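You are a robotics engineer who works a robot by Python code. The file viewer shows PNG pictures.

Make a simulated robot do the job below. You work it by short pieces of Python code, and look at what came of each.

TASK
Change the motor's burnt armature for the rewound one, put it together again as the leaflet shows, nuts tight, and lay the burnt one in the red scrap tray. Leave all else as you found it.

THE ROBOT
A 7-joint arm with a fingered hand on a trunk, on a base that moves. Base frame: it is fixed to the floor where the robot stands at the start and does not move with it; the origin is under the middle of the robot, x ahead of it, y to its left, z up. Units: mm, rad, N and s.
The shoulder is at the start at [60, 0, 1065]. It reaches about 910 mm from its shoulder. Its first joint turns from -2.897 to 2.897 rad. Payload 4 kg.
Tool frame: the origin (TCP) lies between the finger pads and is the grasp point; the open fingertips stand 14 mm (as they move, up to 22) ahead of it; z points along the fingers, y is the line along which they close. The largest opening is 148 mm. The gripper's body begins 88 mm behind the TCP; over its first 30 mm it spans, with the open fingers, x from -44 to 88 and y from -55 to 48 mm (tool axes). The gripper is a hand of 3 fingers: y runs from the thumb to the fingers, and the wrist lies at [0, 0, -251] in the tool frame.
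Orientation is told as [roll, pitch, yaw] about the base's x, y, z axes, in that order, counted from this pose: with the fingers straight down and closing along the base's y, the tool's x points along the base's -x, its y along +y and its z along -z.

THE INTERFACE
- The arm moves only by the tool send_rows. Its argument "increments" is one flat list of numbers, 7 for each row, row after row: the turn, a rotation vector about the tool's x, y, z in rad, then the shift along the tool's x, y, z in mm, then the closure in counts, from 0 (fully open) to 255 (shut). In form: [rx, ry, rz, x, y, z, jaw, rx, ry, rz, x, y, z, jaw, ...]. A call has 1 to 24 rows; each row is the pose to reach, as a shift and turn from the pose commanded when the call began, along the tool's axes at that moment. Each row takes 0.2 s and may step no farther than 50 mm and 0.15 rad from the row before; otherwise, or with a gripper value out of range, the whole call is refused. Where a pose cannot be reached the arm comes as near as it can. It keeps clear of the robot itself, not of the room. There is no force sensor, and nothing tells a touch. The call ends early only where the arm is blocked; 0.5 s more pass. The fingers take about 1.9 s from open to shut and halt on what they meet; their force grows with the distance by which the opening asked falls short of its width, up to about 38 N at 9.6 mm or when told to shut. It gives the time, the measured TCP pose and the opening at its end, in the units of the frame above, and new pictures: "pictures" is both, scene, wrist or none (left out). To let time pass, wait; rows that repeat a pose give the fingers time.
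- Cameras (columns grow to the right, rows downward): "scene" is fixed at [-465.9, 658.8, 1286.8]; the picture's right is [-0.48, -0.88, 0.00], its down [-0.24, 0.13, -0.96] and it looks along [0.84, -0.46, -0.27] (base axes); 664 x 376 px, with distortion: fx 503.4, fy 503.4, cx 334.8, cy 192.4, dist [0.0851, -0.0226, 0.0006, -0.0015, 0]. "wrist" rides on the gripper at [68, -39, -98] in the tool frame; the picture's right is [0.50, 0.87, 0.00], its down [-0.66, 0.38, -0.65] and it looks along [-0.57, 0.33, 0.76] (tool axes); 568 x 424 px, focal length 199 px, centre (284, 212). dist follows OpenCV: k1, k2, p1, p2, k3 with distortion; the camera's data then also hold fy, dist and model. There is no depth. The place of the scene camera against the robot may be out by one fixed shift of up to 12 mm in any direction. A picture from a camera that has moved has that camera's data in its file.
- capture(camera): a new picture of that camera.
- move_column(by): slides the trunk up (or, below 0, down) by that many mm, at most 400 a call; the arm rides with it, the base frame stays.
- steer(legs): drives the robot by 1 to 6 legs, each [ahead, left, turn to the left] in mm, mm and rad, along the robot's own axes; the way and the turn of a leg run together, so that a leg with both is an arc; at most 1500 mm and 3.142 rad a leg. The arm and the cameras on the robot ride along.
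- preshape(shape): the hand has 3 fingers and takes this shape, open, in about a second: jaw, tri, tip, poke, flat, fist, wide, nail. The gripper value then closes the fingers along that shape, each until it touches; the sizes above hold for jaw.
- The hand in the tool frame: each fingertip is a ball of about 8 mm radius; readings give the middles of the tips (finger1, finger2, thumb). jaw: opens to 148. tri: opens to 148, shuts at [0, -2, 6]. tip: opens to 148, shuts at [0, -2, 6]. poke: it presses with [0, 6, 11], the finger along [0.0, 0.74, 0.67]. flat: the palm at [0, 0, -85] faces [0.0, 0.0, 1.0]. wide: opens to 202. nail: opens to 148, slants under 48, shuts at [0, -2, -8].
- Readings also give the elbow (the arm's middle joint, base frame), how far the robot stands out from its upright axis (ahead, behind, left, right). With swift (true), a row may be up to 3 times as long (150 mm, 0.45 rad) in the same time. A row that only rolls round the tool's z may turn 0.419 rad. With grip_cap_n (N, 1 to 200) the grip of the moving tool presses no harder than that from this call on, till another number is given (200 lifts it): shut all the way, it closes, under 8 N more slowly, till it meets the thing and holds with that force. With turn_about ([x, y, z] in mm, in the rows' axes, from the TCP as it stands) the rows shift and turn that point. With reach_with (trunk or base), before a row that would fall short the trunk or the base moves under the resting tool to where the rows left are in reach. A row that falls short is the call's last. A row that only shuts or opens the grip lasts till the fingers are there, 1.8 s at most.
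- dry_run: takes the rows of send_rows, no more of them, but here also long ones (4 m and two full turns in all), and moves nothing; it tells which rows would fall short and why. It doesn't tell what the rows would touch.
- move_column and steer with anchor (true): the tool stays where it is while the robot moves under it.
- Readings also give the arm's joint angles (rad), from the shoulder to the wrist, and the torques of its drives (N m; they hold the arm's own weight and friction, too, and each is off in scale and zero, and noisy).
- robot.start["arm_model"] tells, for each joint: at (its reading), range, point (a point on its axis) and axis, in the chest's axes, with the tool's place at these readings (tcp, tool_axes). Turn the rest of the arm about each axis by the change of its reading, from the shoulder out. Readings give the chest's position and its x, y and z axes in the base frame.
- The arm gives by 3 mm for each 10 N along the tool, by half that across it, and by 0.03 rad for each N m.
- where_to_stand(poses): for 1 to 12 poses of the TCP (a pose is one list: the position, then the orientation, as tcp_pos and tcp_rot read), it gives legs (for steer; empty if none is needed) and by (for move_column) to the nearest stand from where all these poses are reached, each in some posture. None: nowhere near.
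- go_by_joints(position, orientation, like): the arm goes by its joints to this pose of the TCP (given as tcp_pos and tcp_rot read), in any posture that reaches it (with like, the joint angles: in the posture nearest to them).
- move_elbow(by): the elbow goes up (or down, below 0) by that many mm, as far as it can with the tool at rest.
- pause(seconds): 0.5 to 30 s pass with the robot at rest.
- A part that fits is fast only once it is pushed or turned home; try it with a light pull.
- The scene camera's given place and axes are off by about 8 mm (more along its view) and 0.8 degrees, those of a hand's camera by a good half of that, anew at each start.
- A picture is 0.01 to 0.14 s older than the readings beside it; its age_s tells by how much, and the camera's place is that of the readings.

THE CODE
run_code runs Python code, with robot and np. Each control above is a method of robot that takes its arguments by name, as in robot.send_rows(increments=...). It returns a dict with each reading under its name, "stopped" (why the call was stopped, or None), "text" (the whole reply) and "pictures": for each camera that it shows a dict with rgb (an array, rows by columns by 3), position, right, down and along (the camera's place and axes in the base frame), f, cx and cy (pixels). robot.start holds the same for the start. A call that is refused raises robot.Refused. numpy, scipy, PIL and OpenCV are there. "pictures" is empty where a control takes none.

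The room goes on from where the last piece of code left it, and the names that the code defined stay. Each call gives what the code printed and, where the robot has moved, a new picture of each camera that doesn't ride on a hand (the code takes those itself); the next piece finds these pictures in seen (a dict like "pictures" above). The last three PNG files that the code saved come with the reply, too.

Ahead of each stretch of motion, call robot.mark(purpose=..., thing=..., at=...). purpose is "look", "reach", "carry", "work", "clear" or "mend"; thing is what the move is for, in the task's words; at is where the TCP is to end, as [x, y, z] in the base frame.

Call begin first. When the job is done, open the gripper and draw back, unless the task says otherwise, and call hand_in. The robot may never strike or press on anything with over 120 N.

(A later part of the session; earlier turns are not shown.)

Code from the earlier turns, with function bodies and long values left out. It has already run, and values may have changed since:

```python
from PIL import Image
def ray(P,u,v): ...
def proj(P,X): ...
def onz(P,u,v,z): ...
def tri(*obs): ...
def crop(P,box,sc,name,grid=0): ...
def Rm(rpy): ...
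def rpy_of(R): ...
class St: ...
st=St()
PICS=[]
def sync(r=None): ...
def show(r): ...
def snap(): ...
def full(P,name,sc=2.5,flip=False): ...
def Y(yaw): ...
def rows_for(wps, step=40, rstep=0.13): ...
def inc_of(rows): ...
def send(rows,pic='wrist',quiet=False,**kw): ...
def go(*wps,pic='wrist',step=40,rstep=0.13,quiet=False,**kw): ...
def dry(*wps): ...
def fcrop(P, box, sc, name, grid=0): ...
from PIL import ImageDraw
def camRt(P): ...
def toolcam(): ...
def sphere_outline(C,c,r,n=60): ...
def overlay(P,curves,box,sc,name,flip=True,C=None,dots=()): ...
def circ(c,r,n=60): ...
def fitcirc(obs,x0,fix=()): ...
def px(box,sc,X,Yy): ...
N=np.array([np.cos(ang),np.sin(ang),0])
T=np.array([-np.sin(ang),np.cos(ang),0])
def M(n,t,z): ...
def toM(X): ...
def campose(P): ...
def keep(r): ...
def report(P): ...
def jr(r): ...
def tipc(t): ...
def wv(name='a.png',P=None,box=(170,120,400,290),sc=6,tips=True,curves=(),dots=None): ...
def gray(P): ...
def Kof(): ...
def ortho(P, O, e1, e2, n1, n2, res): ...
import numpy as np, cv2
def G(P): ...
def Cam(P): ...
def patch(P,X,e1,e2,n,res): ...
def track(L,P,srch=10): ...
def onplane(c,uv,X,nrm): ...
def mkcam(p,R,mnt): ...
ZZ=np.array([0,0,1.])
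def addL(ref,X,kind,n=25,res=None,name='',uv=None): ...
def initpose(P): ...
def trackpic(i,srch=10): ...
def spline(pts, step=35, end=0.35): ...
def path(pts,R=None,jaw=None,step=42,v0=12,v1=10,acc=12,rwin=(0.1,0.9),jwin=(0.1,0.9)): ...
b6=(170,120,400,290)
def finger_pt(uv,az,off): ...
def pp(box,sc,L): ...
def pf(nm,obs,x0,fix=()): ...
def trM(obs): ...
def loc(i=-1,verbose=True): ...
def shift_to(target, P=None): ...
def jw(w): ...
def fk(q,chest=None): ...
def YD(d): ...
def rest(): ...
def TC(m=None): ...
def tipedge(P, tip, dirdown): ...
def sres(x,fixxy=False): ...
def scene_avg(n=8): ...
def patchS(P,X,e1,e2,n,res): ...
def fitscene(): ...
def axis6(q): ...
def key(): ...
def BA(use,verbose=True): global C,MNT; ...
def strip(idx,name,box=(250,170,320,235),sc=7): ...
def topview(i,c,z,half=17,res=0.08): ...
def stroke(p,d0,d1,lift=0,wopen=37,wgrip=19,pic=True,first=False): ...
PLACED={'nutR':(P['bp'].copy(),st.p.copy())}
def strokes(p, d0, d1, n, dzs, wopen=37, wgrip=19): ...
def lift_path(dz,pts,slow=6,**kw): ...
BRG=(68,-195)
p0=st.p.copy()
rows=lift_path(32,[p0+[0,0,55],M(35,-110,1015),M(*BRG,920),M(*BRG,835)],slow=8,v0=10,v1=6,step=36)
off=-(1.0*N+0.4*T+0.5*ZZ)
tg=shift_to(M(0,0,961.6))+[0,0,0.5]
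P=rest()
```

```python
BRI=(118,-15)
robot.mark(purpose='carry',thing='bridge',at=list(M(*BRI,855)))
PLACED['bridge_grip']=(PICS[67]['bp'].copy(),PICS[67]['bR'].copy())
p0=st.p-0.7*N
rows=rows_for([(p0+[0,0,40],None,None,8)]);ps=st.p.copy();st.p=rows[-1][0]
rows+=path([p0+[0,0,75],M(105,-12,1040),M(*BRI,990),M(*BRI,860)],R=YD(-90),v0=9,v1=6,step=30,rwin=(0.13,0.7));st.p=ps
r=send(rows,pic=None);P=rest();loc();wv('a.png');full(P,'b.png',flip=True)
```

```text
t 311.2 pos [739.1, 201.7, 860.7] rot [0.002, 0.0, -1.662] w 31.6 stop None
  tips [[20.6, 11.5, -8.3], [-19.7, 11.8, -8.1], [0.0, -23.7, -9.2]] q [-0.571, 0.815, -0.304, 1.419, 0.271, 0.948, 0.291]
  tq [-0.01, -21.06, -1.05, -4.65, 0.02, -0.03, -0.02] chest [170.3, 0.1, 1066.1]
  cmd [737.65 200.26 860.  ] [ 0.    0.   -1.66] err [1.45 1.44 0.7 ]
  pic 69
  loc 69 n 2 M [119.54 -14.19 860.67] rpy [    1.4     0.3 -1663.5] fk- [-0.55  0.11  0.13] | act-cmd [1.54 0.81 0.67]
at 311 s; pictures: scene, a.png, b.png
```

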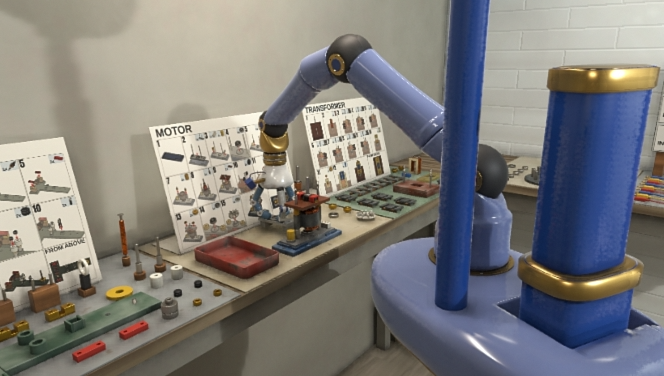

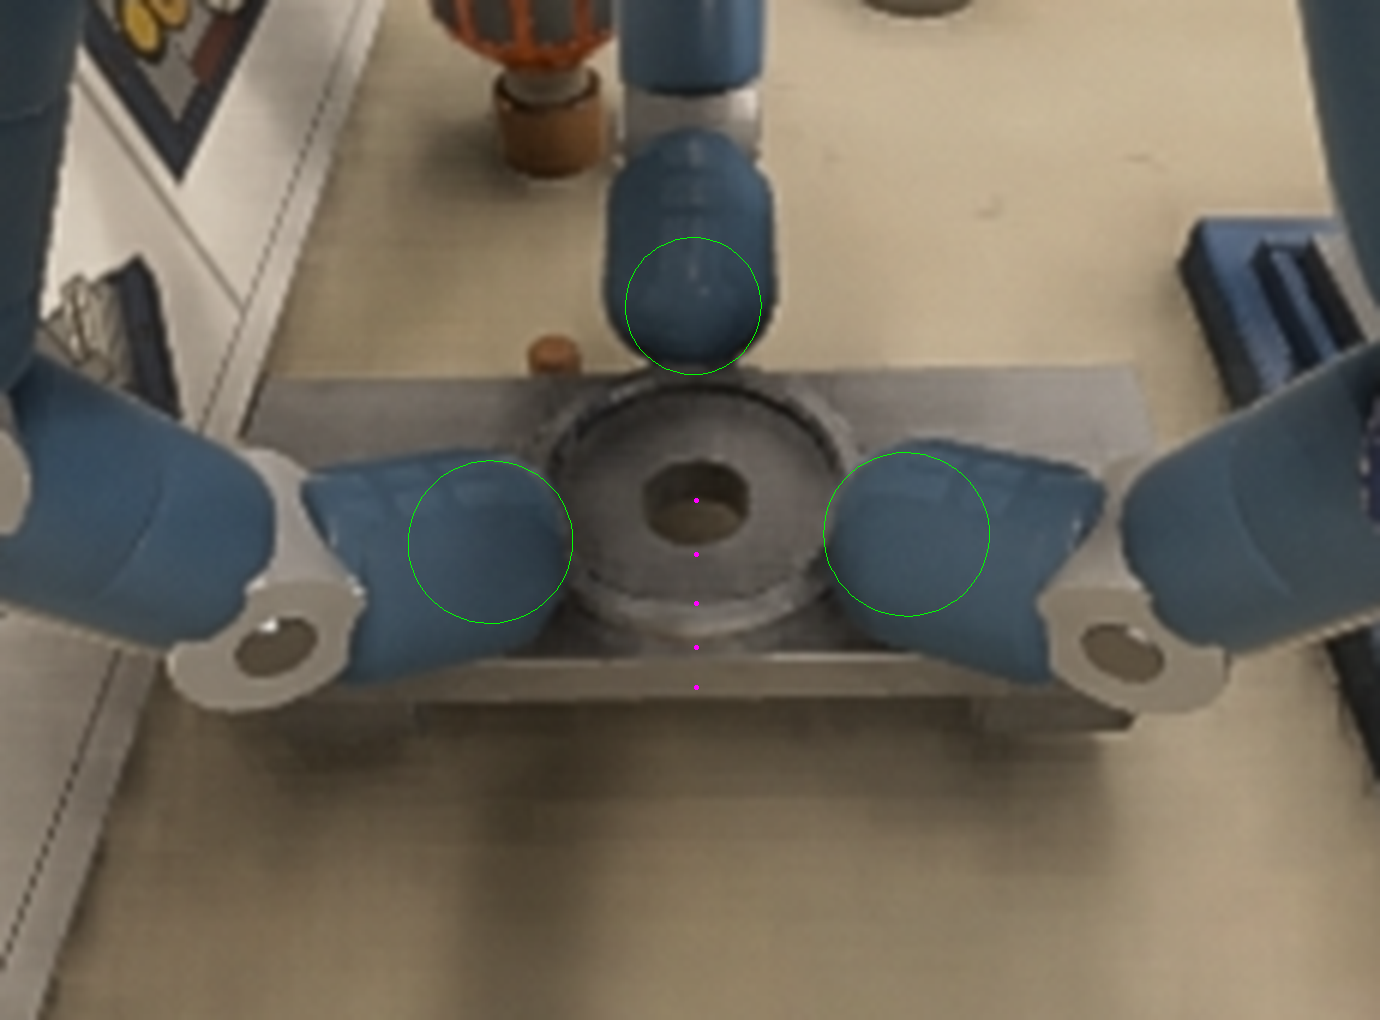

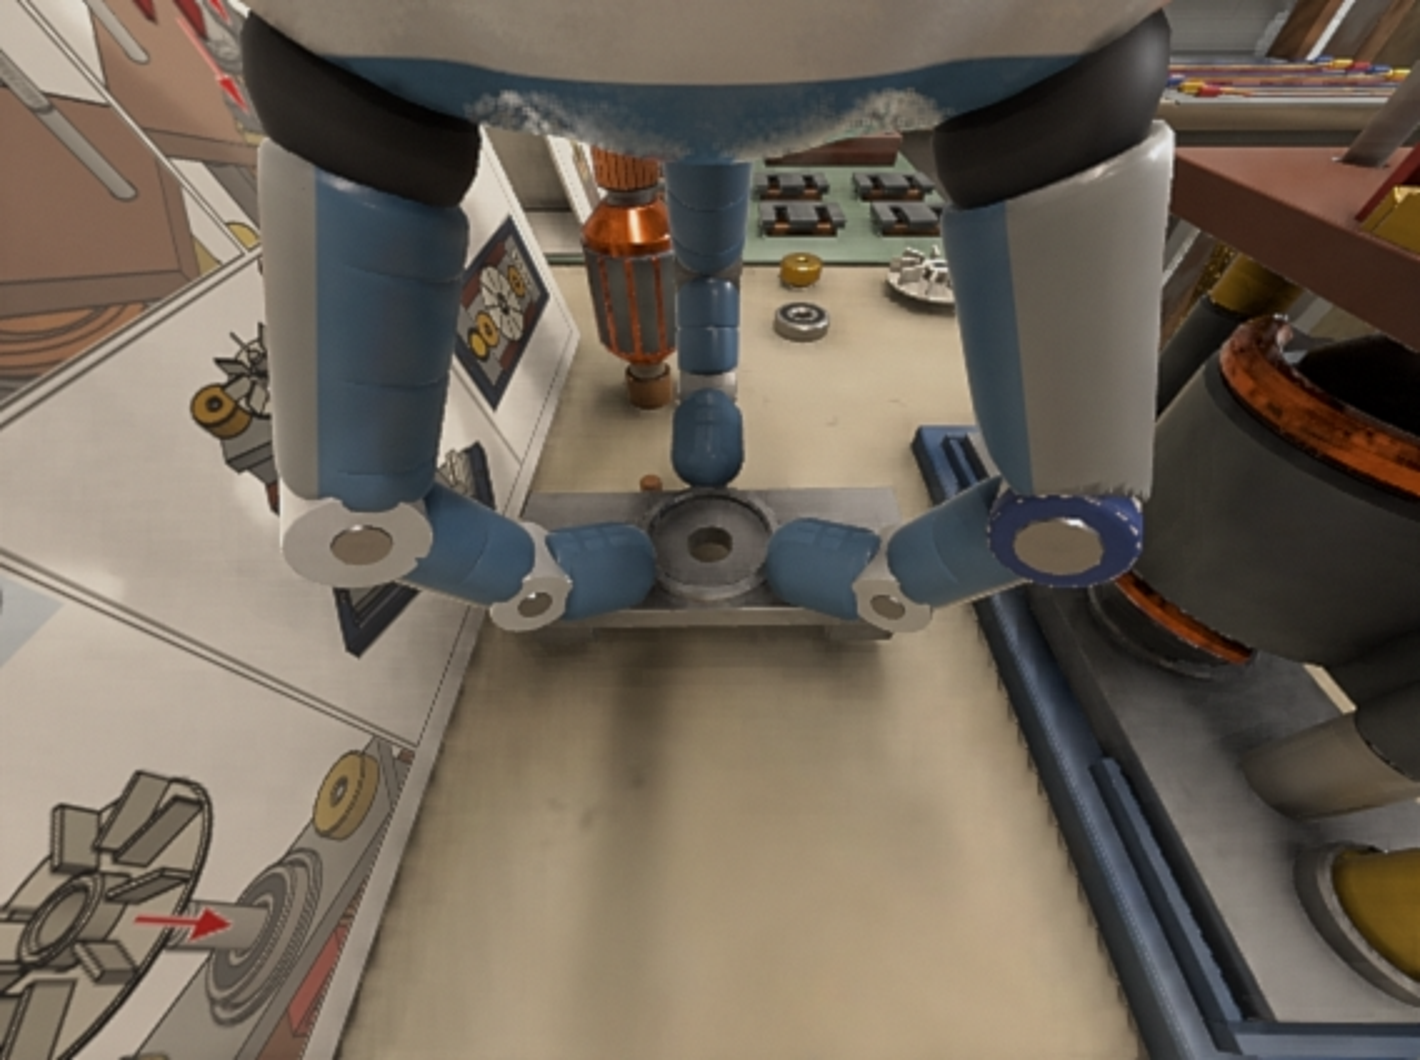

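```python
r=go((st.p-[0,0,6.6],None,None,3.5),pic=None)
r=go((None,None,jw(44)),pic=None)
P=rest();loc();wv('a.png');PLACED['bridge']=(P['bp'].copy(),st.p.copy(),st.R.copy())
robot.mark(purpose='reach',thing='red clips',at=list(M(0,0,1015)))
r=send(path([st.p+[0,0,150],M(0,0,1020)],rwin=(0.6,1)))
P=rest();loc();wv('b.png',box=(190,110,380,260),sc=7)
```

```text
t 311.8 pos [739.1, 202.1, 854.2] rot [0.002, 0.001, -1.662] w 31.6 stop None
  tips [[20.6, 11.5, -8.3], [-19.7, 11.8, -8.1], [0.0, -23.7, -9.2]] q [-0.569, 0.826, -0.3, 1.419, 0.274, 0.935, 0.29]
  tq [0.3, -20.79, -1.18, -5.07, 0.06, -0.04, -0.04] chest [170.4, 0.2, 1066.1]
  cmd [737.65 200.26 853.4 ] [ 0.    0.   -1.66] err [1.45 1.84 0.8 ]
t 312.9 pos [738.1, 201.7, 852.4] rot [0.002, 0.001, -1.662] w 45.5 stop None
  tips [[25.4, 14.8, -8.5], [-26.7, 14.8, -8.3], [-0.5, -30.2, -7.9]] q [-0.569, 0.824, -0.3, 1.424, 0.274, 0.93, 0.29]
  tq [0.49, -19.89, -1.24, -4.63, 0.04, 0.06, 0.0] chest [170.2, 0.2, 1066.1]
  cmd [737.65 200.26 853.4 ] [ 0.    0.   -1.66] err [ 0.45  1.44 -1.  ]
  pic 70
  loc 70 n 2 M [118.92 -13.71 853.  ] rpy [    2.1     1.4 -1663.3] fk- [ 0.61 -0.24  1.3 ] | act-cmd [ 0.92  1.29 -0.4 ]
  pic 71
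t 315.1 pos [625.2, 167.0, 1020.7] rot [0.004, 0.002, -1.662] w 42.2 stop None
  tips [[25.4, 14.8, -8.5], [-26.7, 14.8, -8.3], [-0.5, -30.2, -7.9]] q [-0.721, 0.276, -0.387, 1.77, 0.115, 1.114, 0.389]
  tq [0.41, -12.15, -0.51, -5.24, 0.05, 0.05, 0.0] chest [170.1, 0.1, 1065.9]
  cmd [ 624.18  164.58 1020.  ] [ 0.    0.   -1.66] err [1.02 2.42 0.7 ]
  pic 72
  loc 72 n 8 M [   1.28   -0.65 1020.6 ] rpy [    4.5     1.5 -1665. ] fk- [0.22 1.26 0.01] | act-cmd [ 1.28 -0.65  0.6 ]
at 315 s; pictures: scene, a.png, b.png
```

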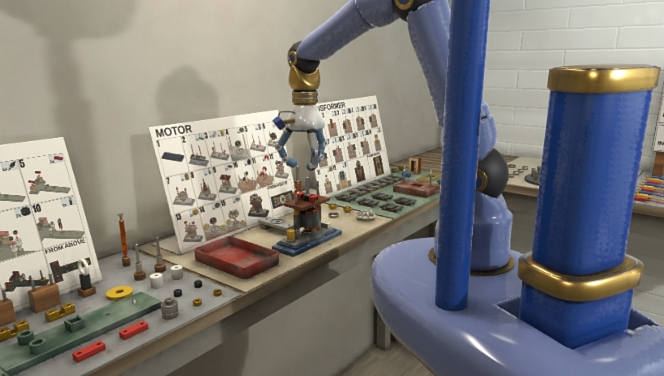

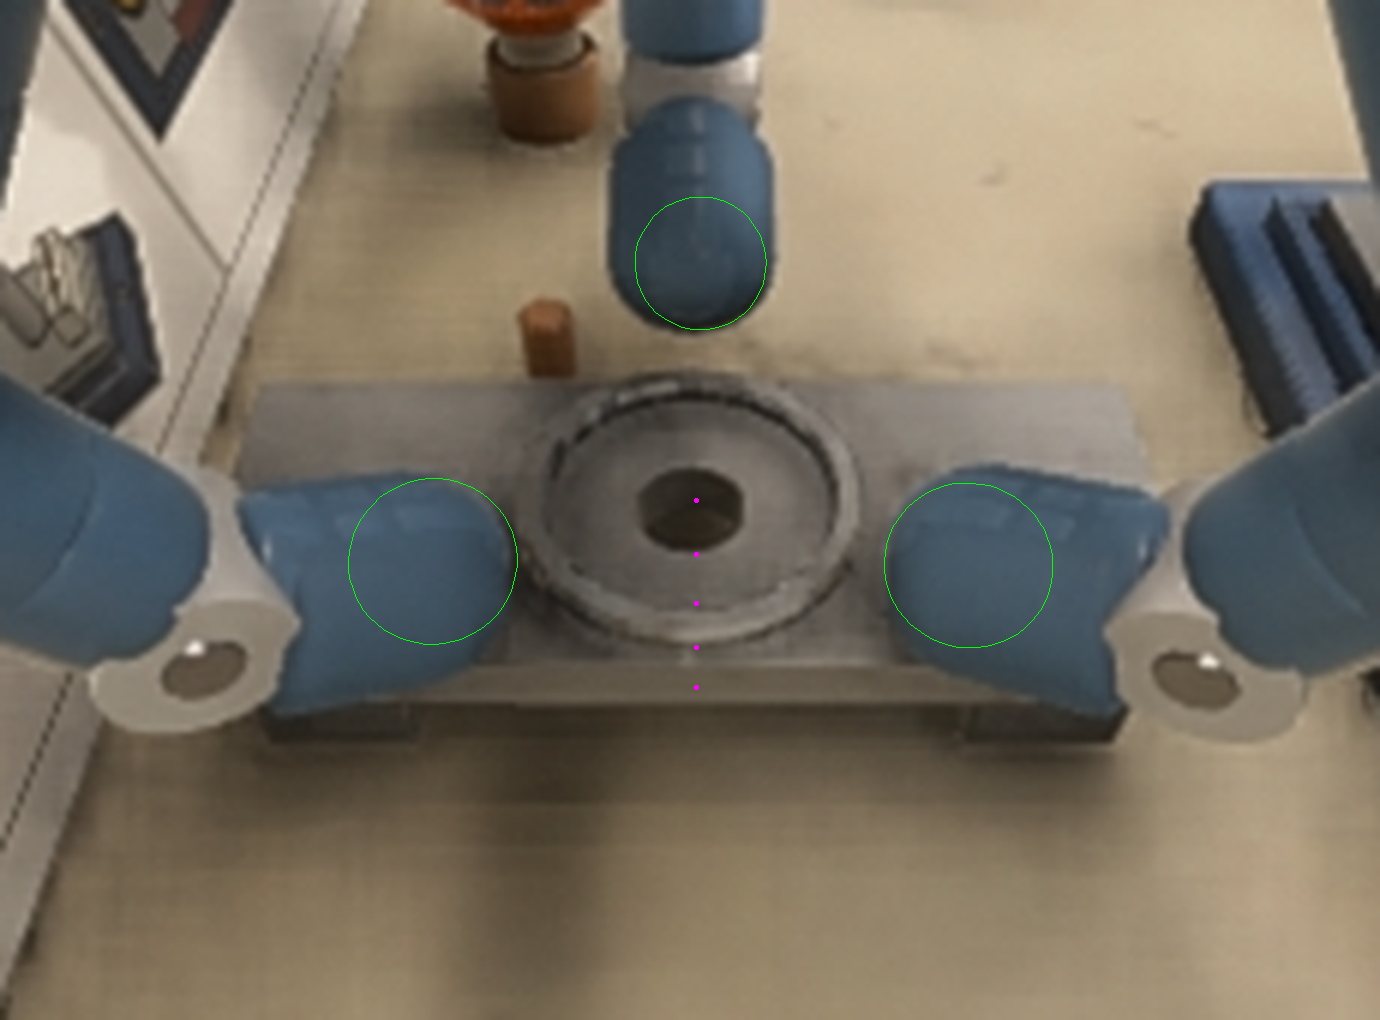

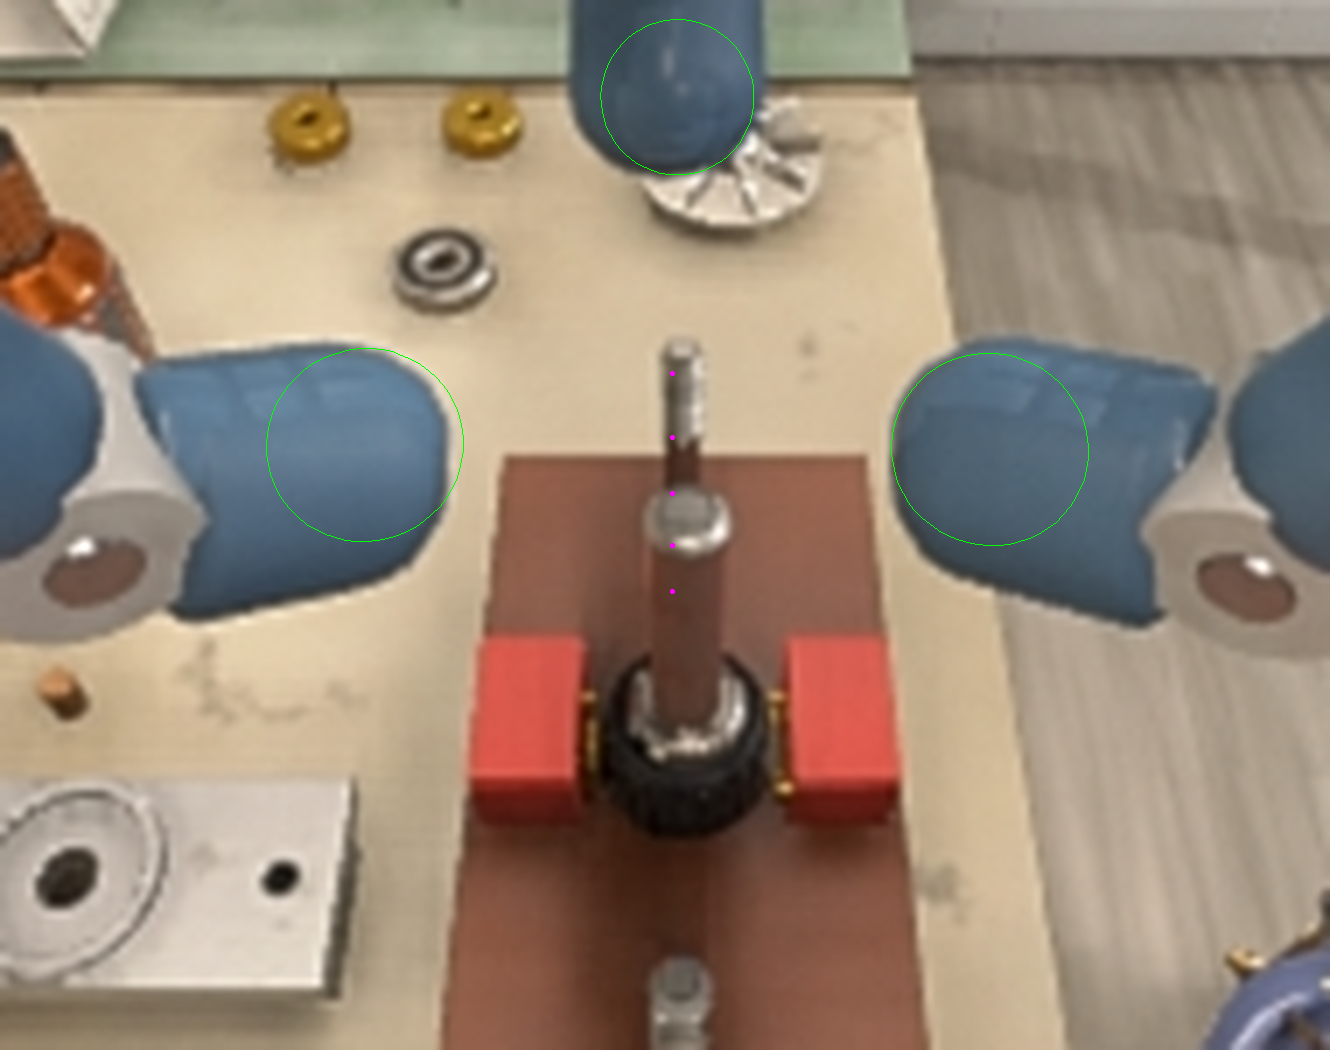

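```python
b7=(190,110,380,260);c72=PICS[72]['cam'];c66=PICS[66]['cam']
def t2(a,b,ia=72,ba=b7,sa=7,ib=66,bb_=b6,sb=6):
    X,e=tri((PICS[ia]['cam'],*px(ba,sa,*a)),(PICS[ib]['cam'],*px(bb_,sb,*b)));return toM(X),e
print('clip top near +t',t2((896,778),(609,830)));print('clip top near -t',t2((884,637),(793,827)));print('clip bot +t',t2((890,823),(614,880)))
print('plate corner -t',t2((866,457),(1130,900)))
for nm,q,z in [('nc in -t',(789,637),949),('nc in +t',(793,778),949),('fc out -t',(482,637),949),('fc in -t',(583,637),949),('fc in +t',(579,778),949),('fc out +t',(471,778),949),('pl',(504,457),935),('pl',(866,457),935),('stud',(681,352),977.3),('stud',(681,982),977.3),('shaft',(688,515),996.2),('comm',(603,735),951),('comm',(768,735),951),('holder',(590,695),941),('holder',(783,788),941)]: print(nm,toM(onz(c72,*px(b7,7,*q),z)))
fcrop(PICS[72],(240,125,325,185),16,'a.png');fcrop(PICS[61],(255,135,315,185),20,'b.png');fcrop(PICS[69],(0,290,130,400),9,'c.png')
```

```text
clip top near +t (array([-27.19,   9.78, 951.35]), [0.6, 0.6])
clip top near -t (array([-27.34, -10.39, 951.86]), [0.1, 0.1])
clip bot +t (array([-27.74,  10.07, 937.97]), [0.3, 0.3])
plate corner -t (array([-30.05, -51.1 , 937.67]), [0.0, 0.0])
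nc in -t [-14.57 -12.12 949.  ]
nc in +t [-13.92   8.22 949.  ]
fc out -t [ 28.12 -12.33 949.  ]
fc in -t [ 14.06 -12.26 949.  ]
fc in +t [ 13.77   8.1  949.  ]
fc out +t [ 27.77   8.04 949.  ]
pl [ 29.57 -53.38 935.  ]
pl [-30.51 -53.02 935.  ]
stud [  0.24 -40.14 977.3 ]
stud [  0.77  41.25 977.3 ]
shaft [ -0.26  -0.95 996.2 ]
comm [ 10.73   3.14 951.  ]
comm [-10.83   3.24 951.  ]
holder [ 13.31  -7.52 941.  ]
holder [-13.18   6.15 941.  ]
at 315 s; pictures: a.png, b.png, c.png
```

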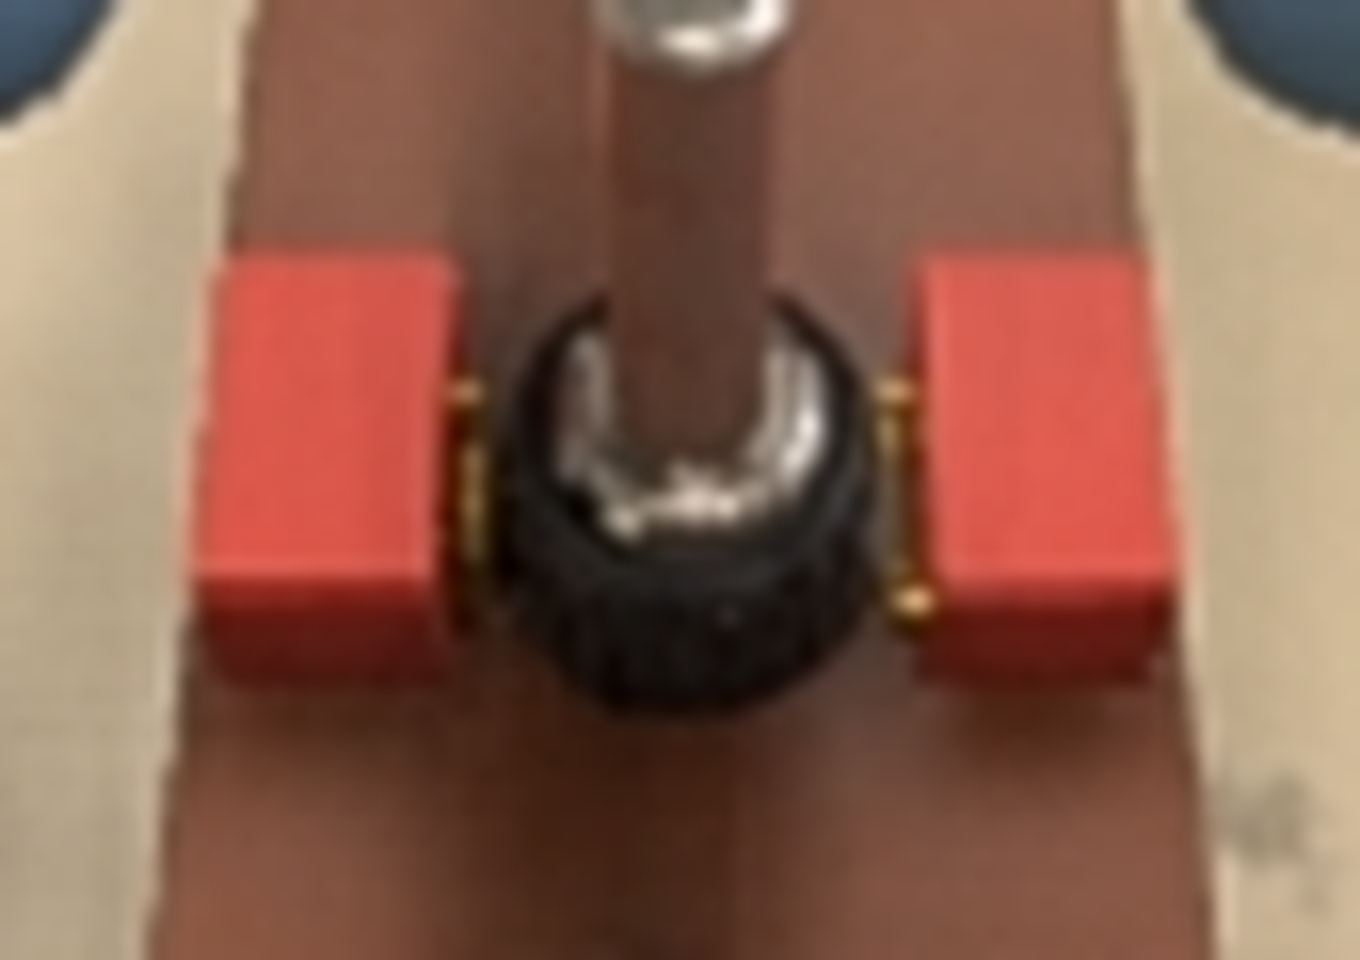

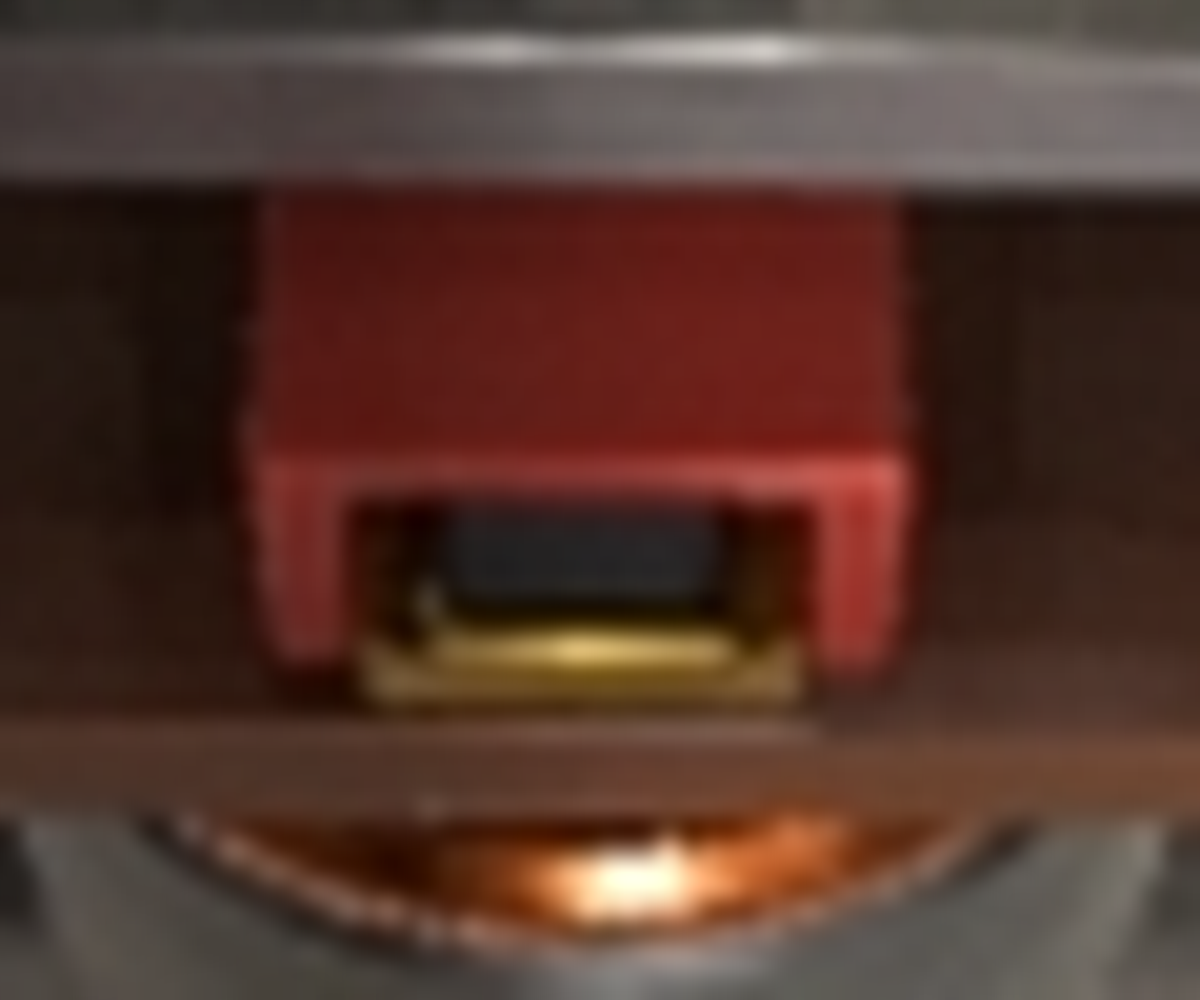

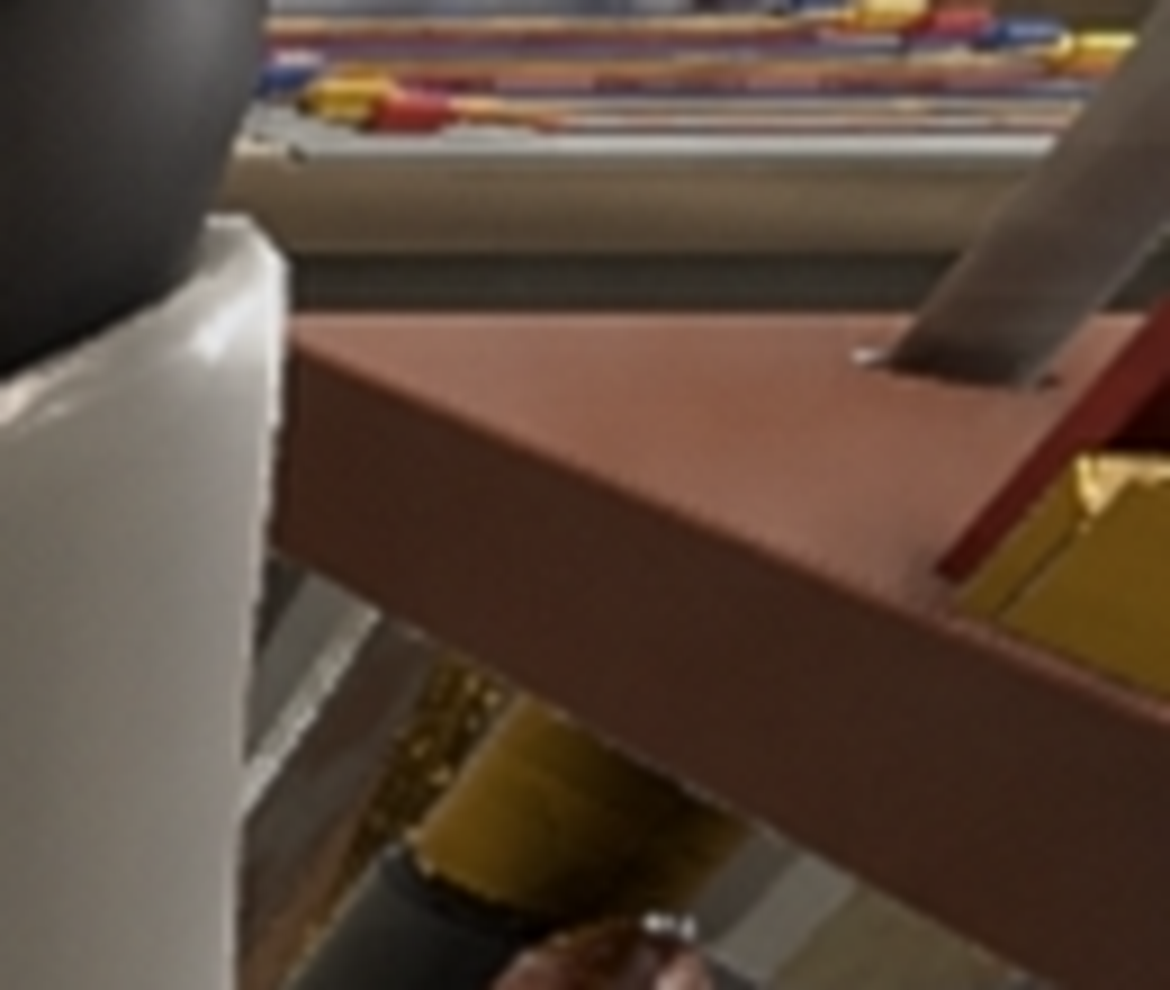

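```python
d=dict(c72);d['rgb']=PICS[72]['rgb'];im=Image.fromarray(ortho(d,M(120,-60,830),-T,-N,480,440,0.5)).resize((960,880));dr=ImageDraw.Draw(im)
for t_ in range(-80,-300,-20): dr.text(((-60-t_)*4,0),str(t_),fill=(0,0,255));dr.line([((-60-t_)*4,0),((-60-t_)*4,8)],fill=(0,0,255))
for n_ in range(100,-100,-20): dr.text((0,(120-n_)*4),str(n_),fill=(0,0,255))
im.save('b.png')
robot.mark(purpose='reach',thing='brush plate',at=list(M(-12.7,0,940)))
r=robot.preshape(shape='tip');keep(r);st.jaw=0
off=-(1.0*N+0.6*T+1.0*ZZ)
rows=rows_for([(M(-12.7,0,1003)+off,YD(0),jw(104)),(M(-12.7,0,962)+off,None,None,21)])
r=send(rows,pic=None);P=rest();loc();wv('a.png',box=(150,100,420,290),sc=5)
```

```text
t 319.5 pos [611.5, 159.8, 961.5] rot [-0.002, 0.0, -0.095] w 104.2 stop None
  tips [[51.0, 30.3, 5.7], [-51.6, 30.3, 8.5], [-0.6, -60.3, 6.2]] q [-0.552, 0.302, -0.18, 1.915, 0.065, 0.934, -1.134]
  tq [0.72, -12.61, -0.19, -4.89, 0.02, 0.04, -0.01] chest [170.0, 0.1, 1065.6]
  cmd [611.98 158.31 961.  ] [ 0.    0.   -0.09] err [-0.48  1.49  0.5 ]
  pic 73
  loc 73 n 16 M [-13.14   0.65 961.14] rpy [ -3.    2.1 -96.9] fk- [-0.43  0.97  0.09] | act-cmd [0.56 1.25 0.14]
at 319 s; pictures: scene, b.png, a.png
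```

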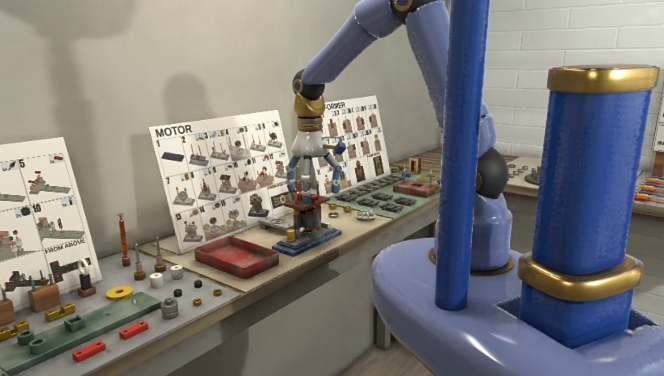

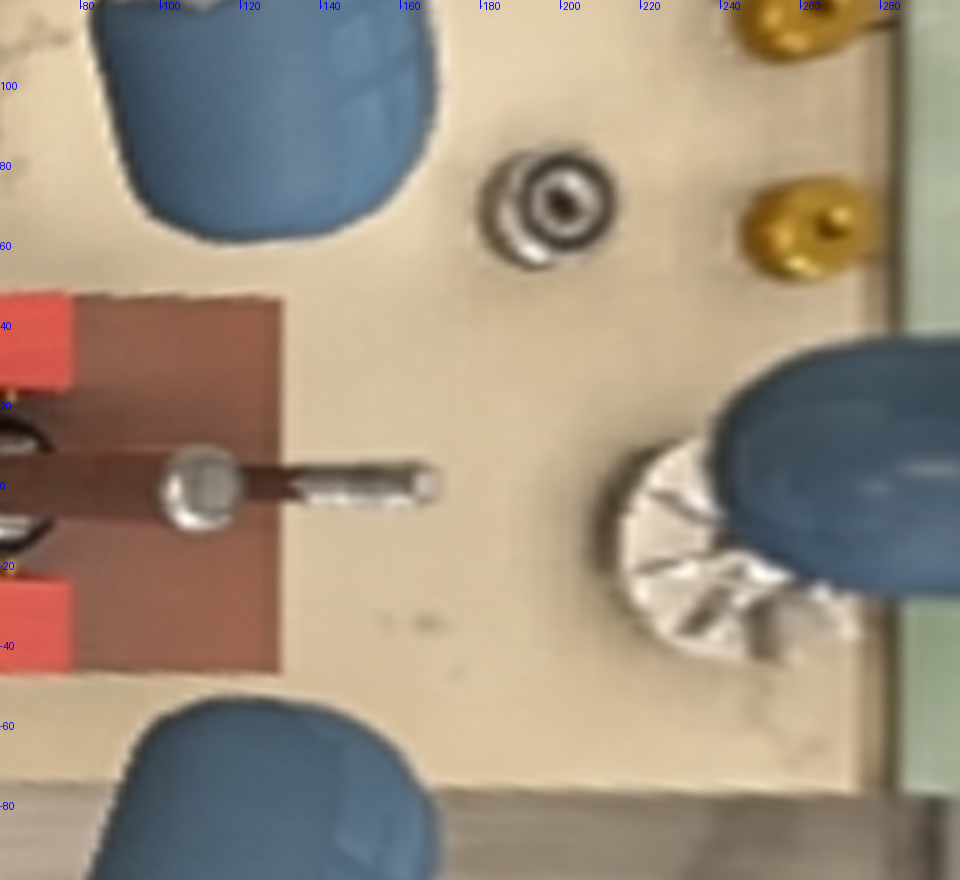

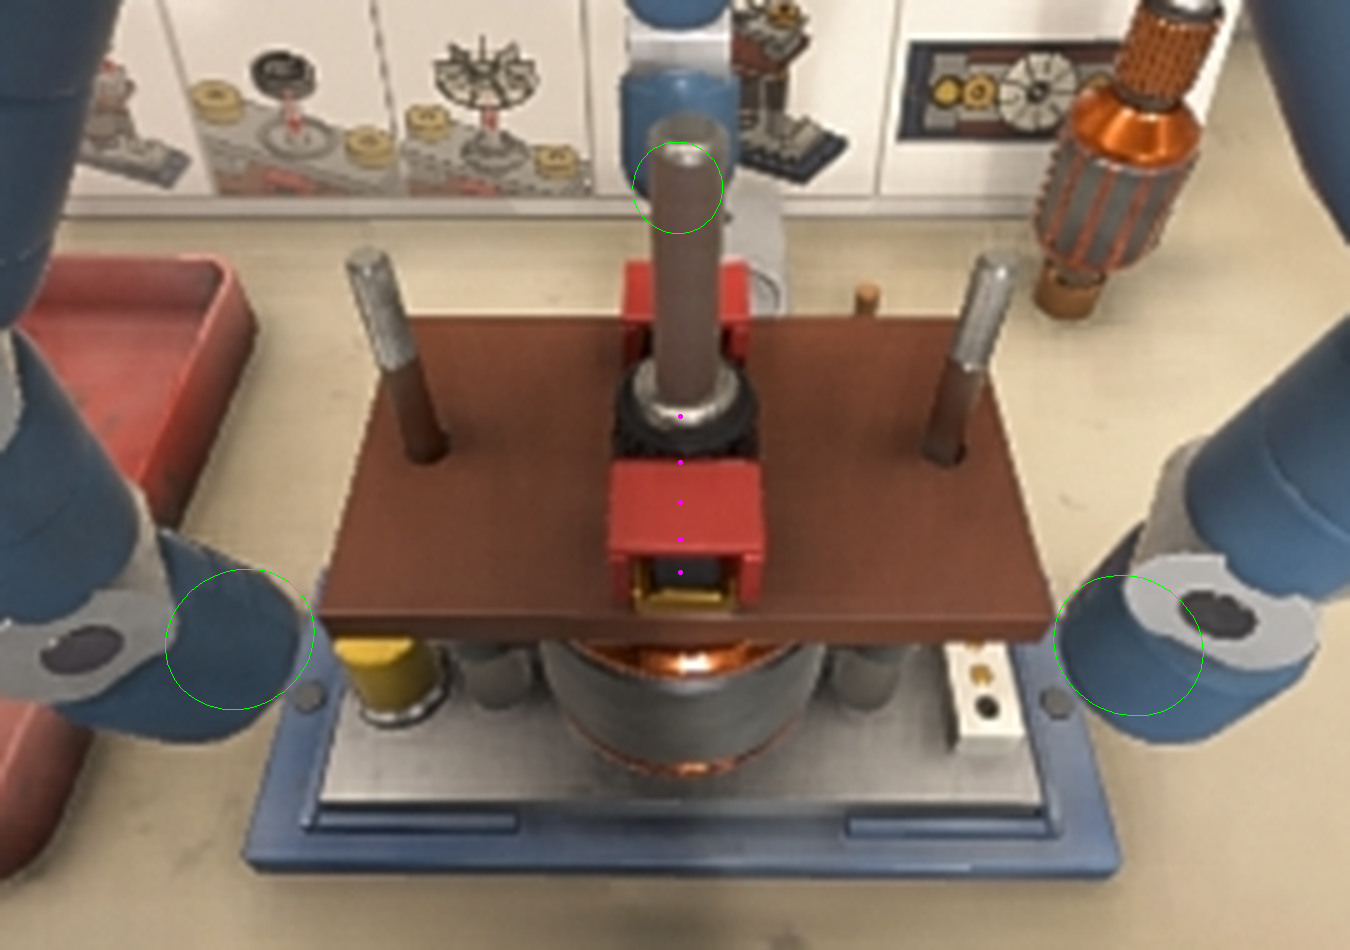

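```python
tg=shift_to(M(-12.7,0,940.2))
r=go((tg,YD(0.2),None,11),(None,None,jw(90)),(None,None,jw(79)),(None,None,None),(None,None,None),pic=None,grip_cap_n=10)
P=rest();loc();wv('a.png',box=(150,100,420,290),sc=5)
robot.mark(purpose='carry',thing='brush plate',at=list(M(119,-1,865)))
r=go((st.p+[0,0,4],None,None,2),pic=None)
P=rest();loc();wv('b.png',box=(150,100,420,290),sc=5)
```

```text
t 322.8 pos [613.5, 160.2, 941.9] rot [-0.002, 0.0, -0.088] w 78.8 stop None
  tips [[38.6, 20.5, 5.9], [-42.3, 23.9, 6.0], [-0.2, -48.4, 5.8]] q [-0.541, 0.333, -0.173, 1.936, 0.072, 0.88, -1.148]
  tq [0.31, -11.63, 0.07, -3.5, 0.03, 0.28, 0.01] chest [170.2, 0.1, 1065.6]
  cmd [612.65 157.9  940.06] [ 0.    0.   -0.09] err [0.85 2.3  1.84]
  pic 74
  loc 74 n 13 M [-11.46   0.28 942.58] rpy [ -1.5  -0.4 -88.5] fk- [-0.94 -0.38 -0.  ] | act-cmd [1.8  1.53 2.53]
t 323.7 pos [612.9, 160.4, 944.3] rot [-0.002, 0.0, -0.088] w 70.9 stop None
  tips [[35.1, 16.5, 5.4], [-40.8, 23.4, 5.7], [-0.7, -41.7, 5.1]] q [-0.541, 0.33, -0.171, 1.93, 0.07, 0.888, -1.148]
  tq [0.35, -13.42, -0.47, -3.92, -0.09, 0.86, 0.05] chest [170.5, 0.3, 1065.6]
  cmd [612.65 157.9  944.06] [ 0.    0.   -0.09] err [0.25 2.5  0.24]
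  pic 75
  loc 75 n 15 M [-11.31   0.22 944.4 ] rpy [ -2.3   0.1 -87.6] fk- [-0.18  0.36  1.01] | act-cmd [1.96 1.47 0.35]
at 324 s; pictures: scene, a.png, b.png
```

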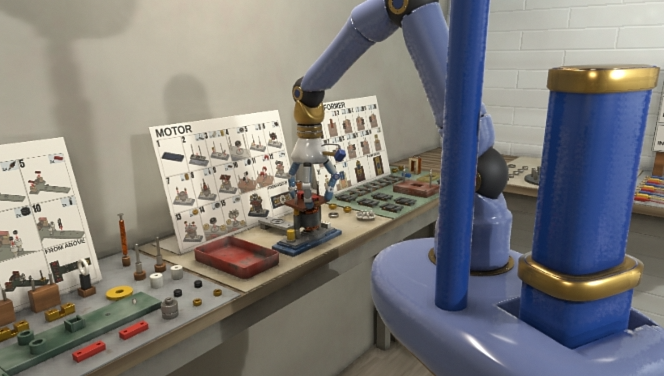

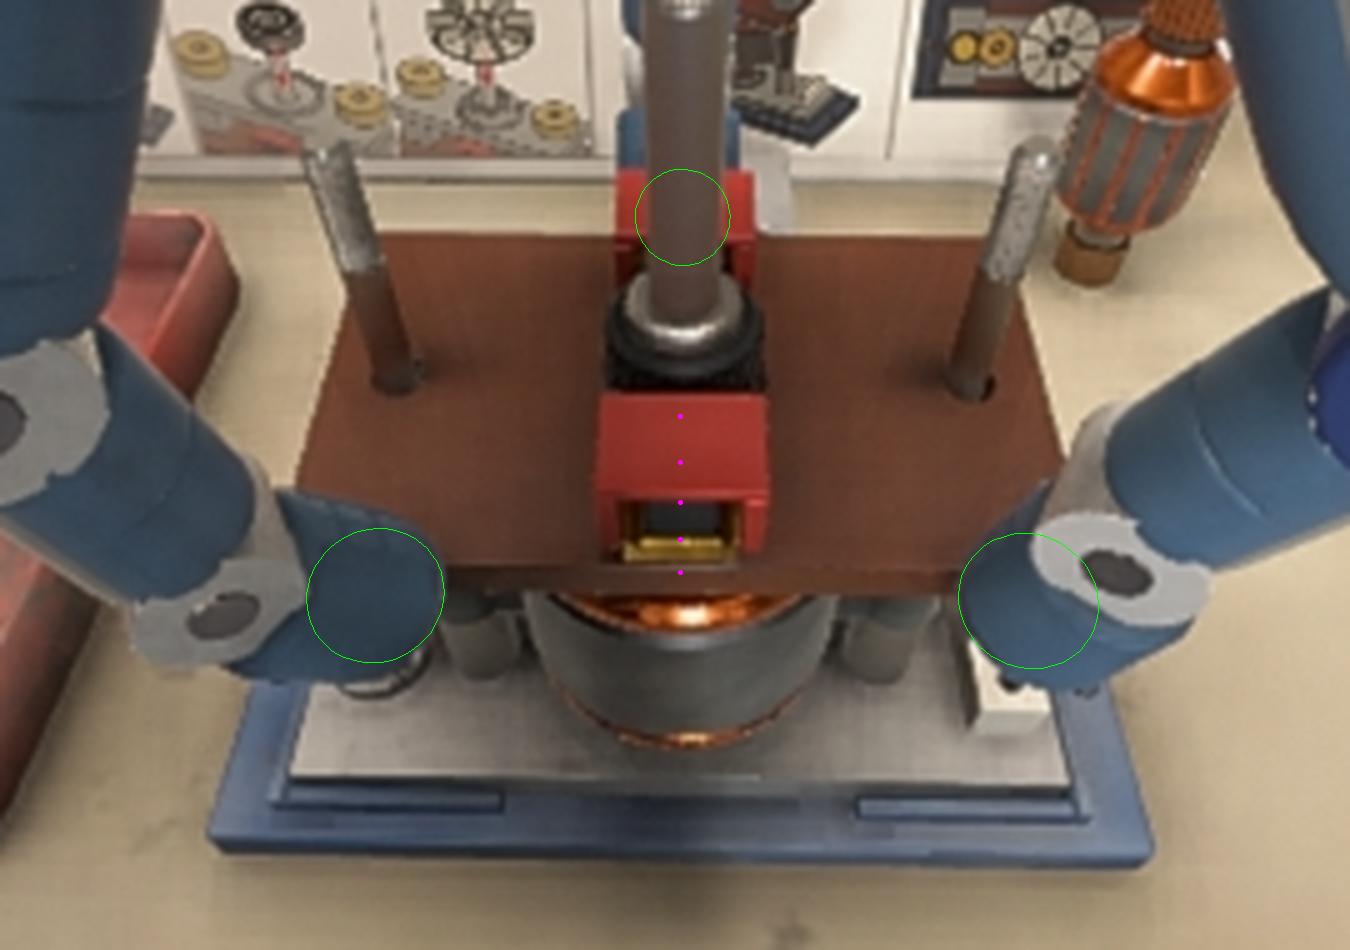

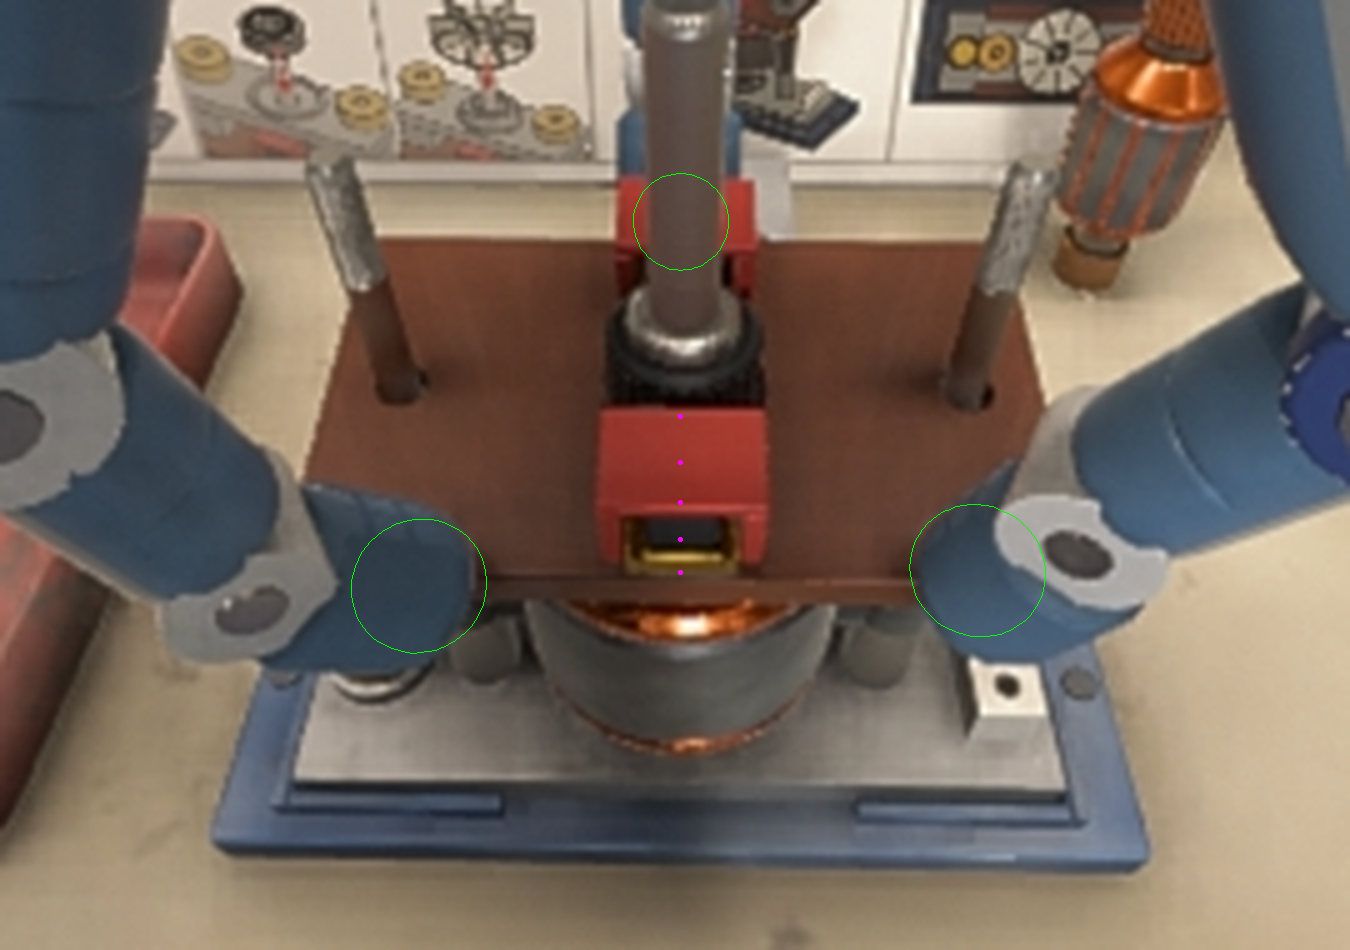

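```python
robot.mark(purpose='mend',thing='brush plate',at=list(M(-12.7,0,944)))
r=go((None,None,jw(100)),pic=None);P=rest();loc()
b5=(150,100,420,290)
def tN(*o):
    X,e=tri(*[(PICS[i]['cam'],*px(b,s_,*q)) for i,b,s_,q in o]);return toM(X),e
print(tN((72,b7,7,(866,457)),(73,b5,5,(1052,618))))
print(tN((72,b7,7,(896,778)),(73,b5,5,(609,550)),(74,b5,5,(596,496))))
print(tN((72,b7,7,(884,637)),(73,b5,5,(765,550)),(74,b5,5,(769,496))))
print(tN((72,b7,7,(583,637)),(73,b5,5,(749,318))))
def box(n0,n1,t0,t1,z): return np.array([M(n0,t0,z),M(n1,t0,z),M(n1,t1,z),M(n0,t1,z),M(n0,t0,z)])
cs=[box(-30,30,-51.3,51.3,z) for z in (937.5,931)]
overlay(PICS[73],cs,b5,5,'a.png',C=PICS[73]['cam']);overlay(PICS[76],cs,b5,5,'b.png',C=PICS[76]['cam']);overlay(PICS[69],cs,(0,250,160,400),7,'c.png',C=PICS[69]['cam'])
```

```text
t 324.7 pos [612.9, 159.1, 944.8] rot [-0.004, 0.0, -0.09] w 98.9 stop None
  tips [[50.1, 27.6, 6.3], [-50.9, 29.2, 6.3], [0.5, -58.3, 5.8]] q [-0.541, 0.328, -0.173, 1.932, 0.068, 0.888, -1.148]
  tq [0.16, -13.12, -0.03, -4.79, -0.01, 0.02, 0.0] chest [170.2, 0.1, 1065.6]
  cmd [612.65 157.9  944.06] [ 0.    0.   -0.09] err [0.25 1.2  0.74]
  pic 76
  loc 76 n 15 M [-12.38  -0.07 944.9 ] rpy [ -3.2   0.1 -88.9] fk- [ 0.22 -0.57  0.82] | act-cmd [0.89 1.18 0.84]
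(array([-30.14, -51.31, 937.29]), [0.0, 0.0])
(array([-27.54,   9.65, 949.8 ]), [1.1, 0.9, 1.5])
(array([-27.82, -10.58, 950.08]), [0.8, 0.8, 1.4])
(array([ 13.79, -10.26, 952.64]), [0.0, 0.0])
at 325 s; pictures: scene, a.png, b.png, c.png
```

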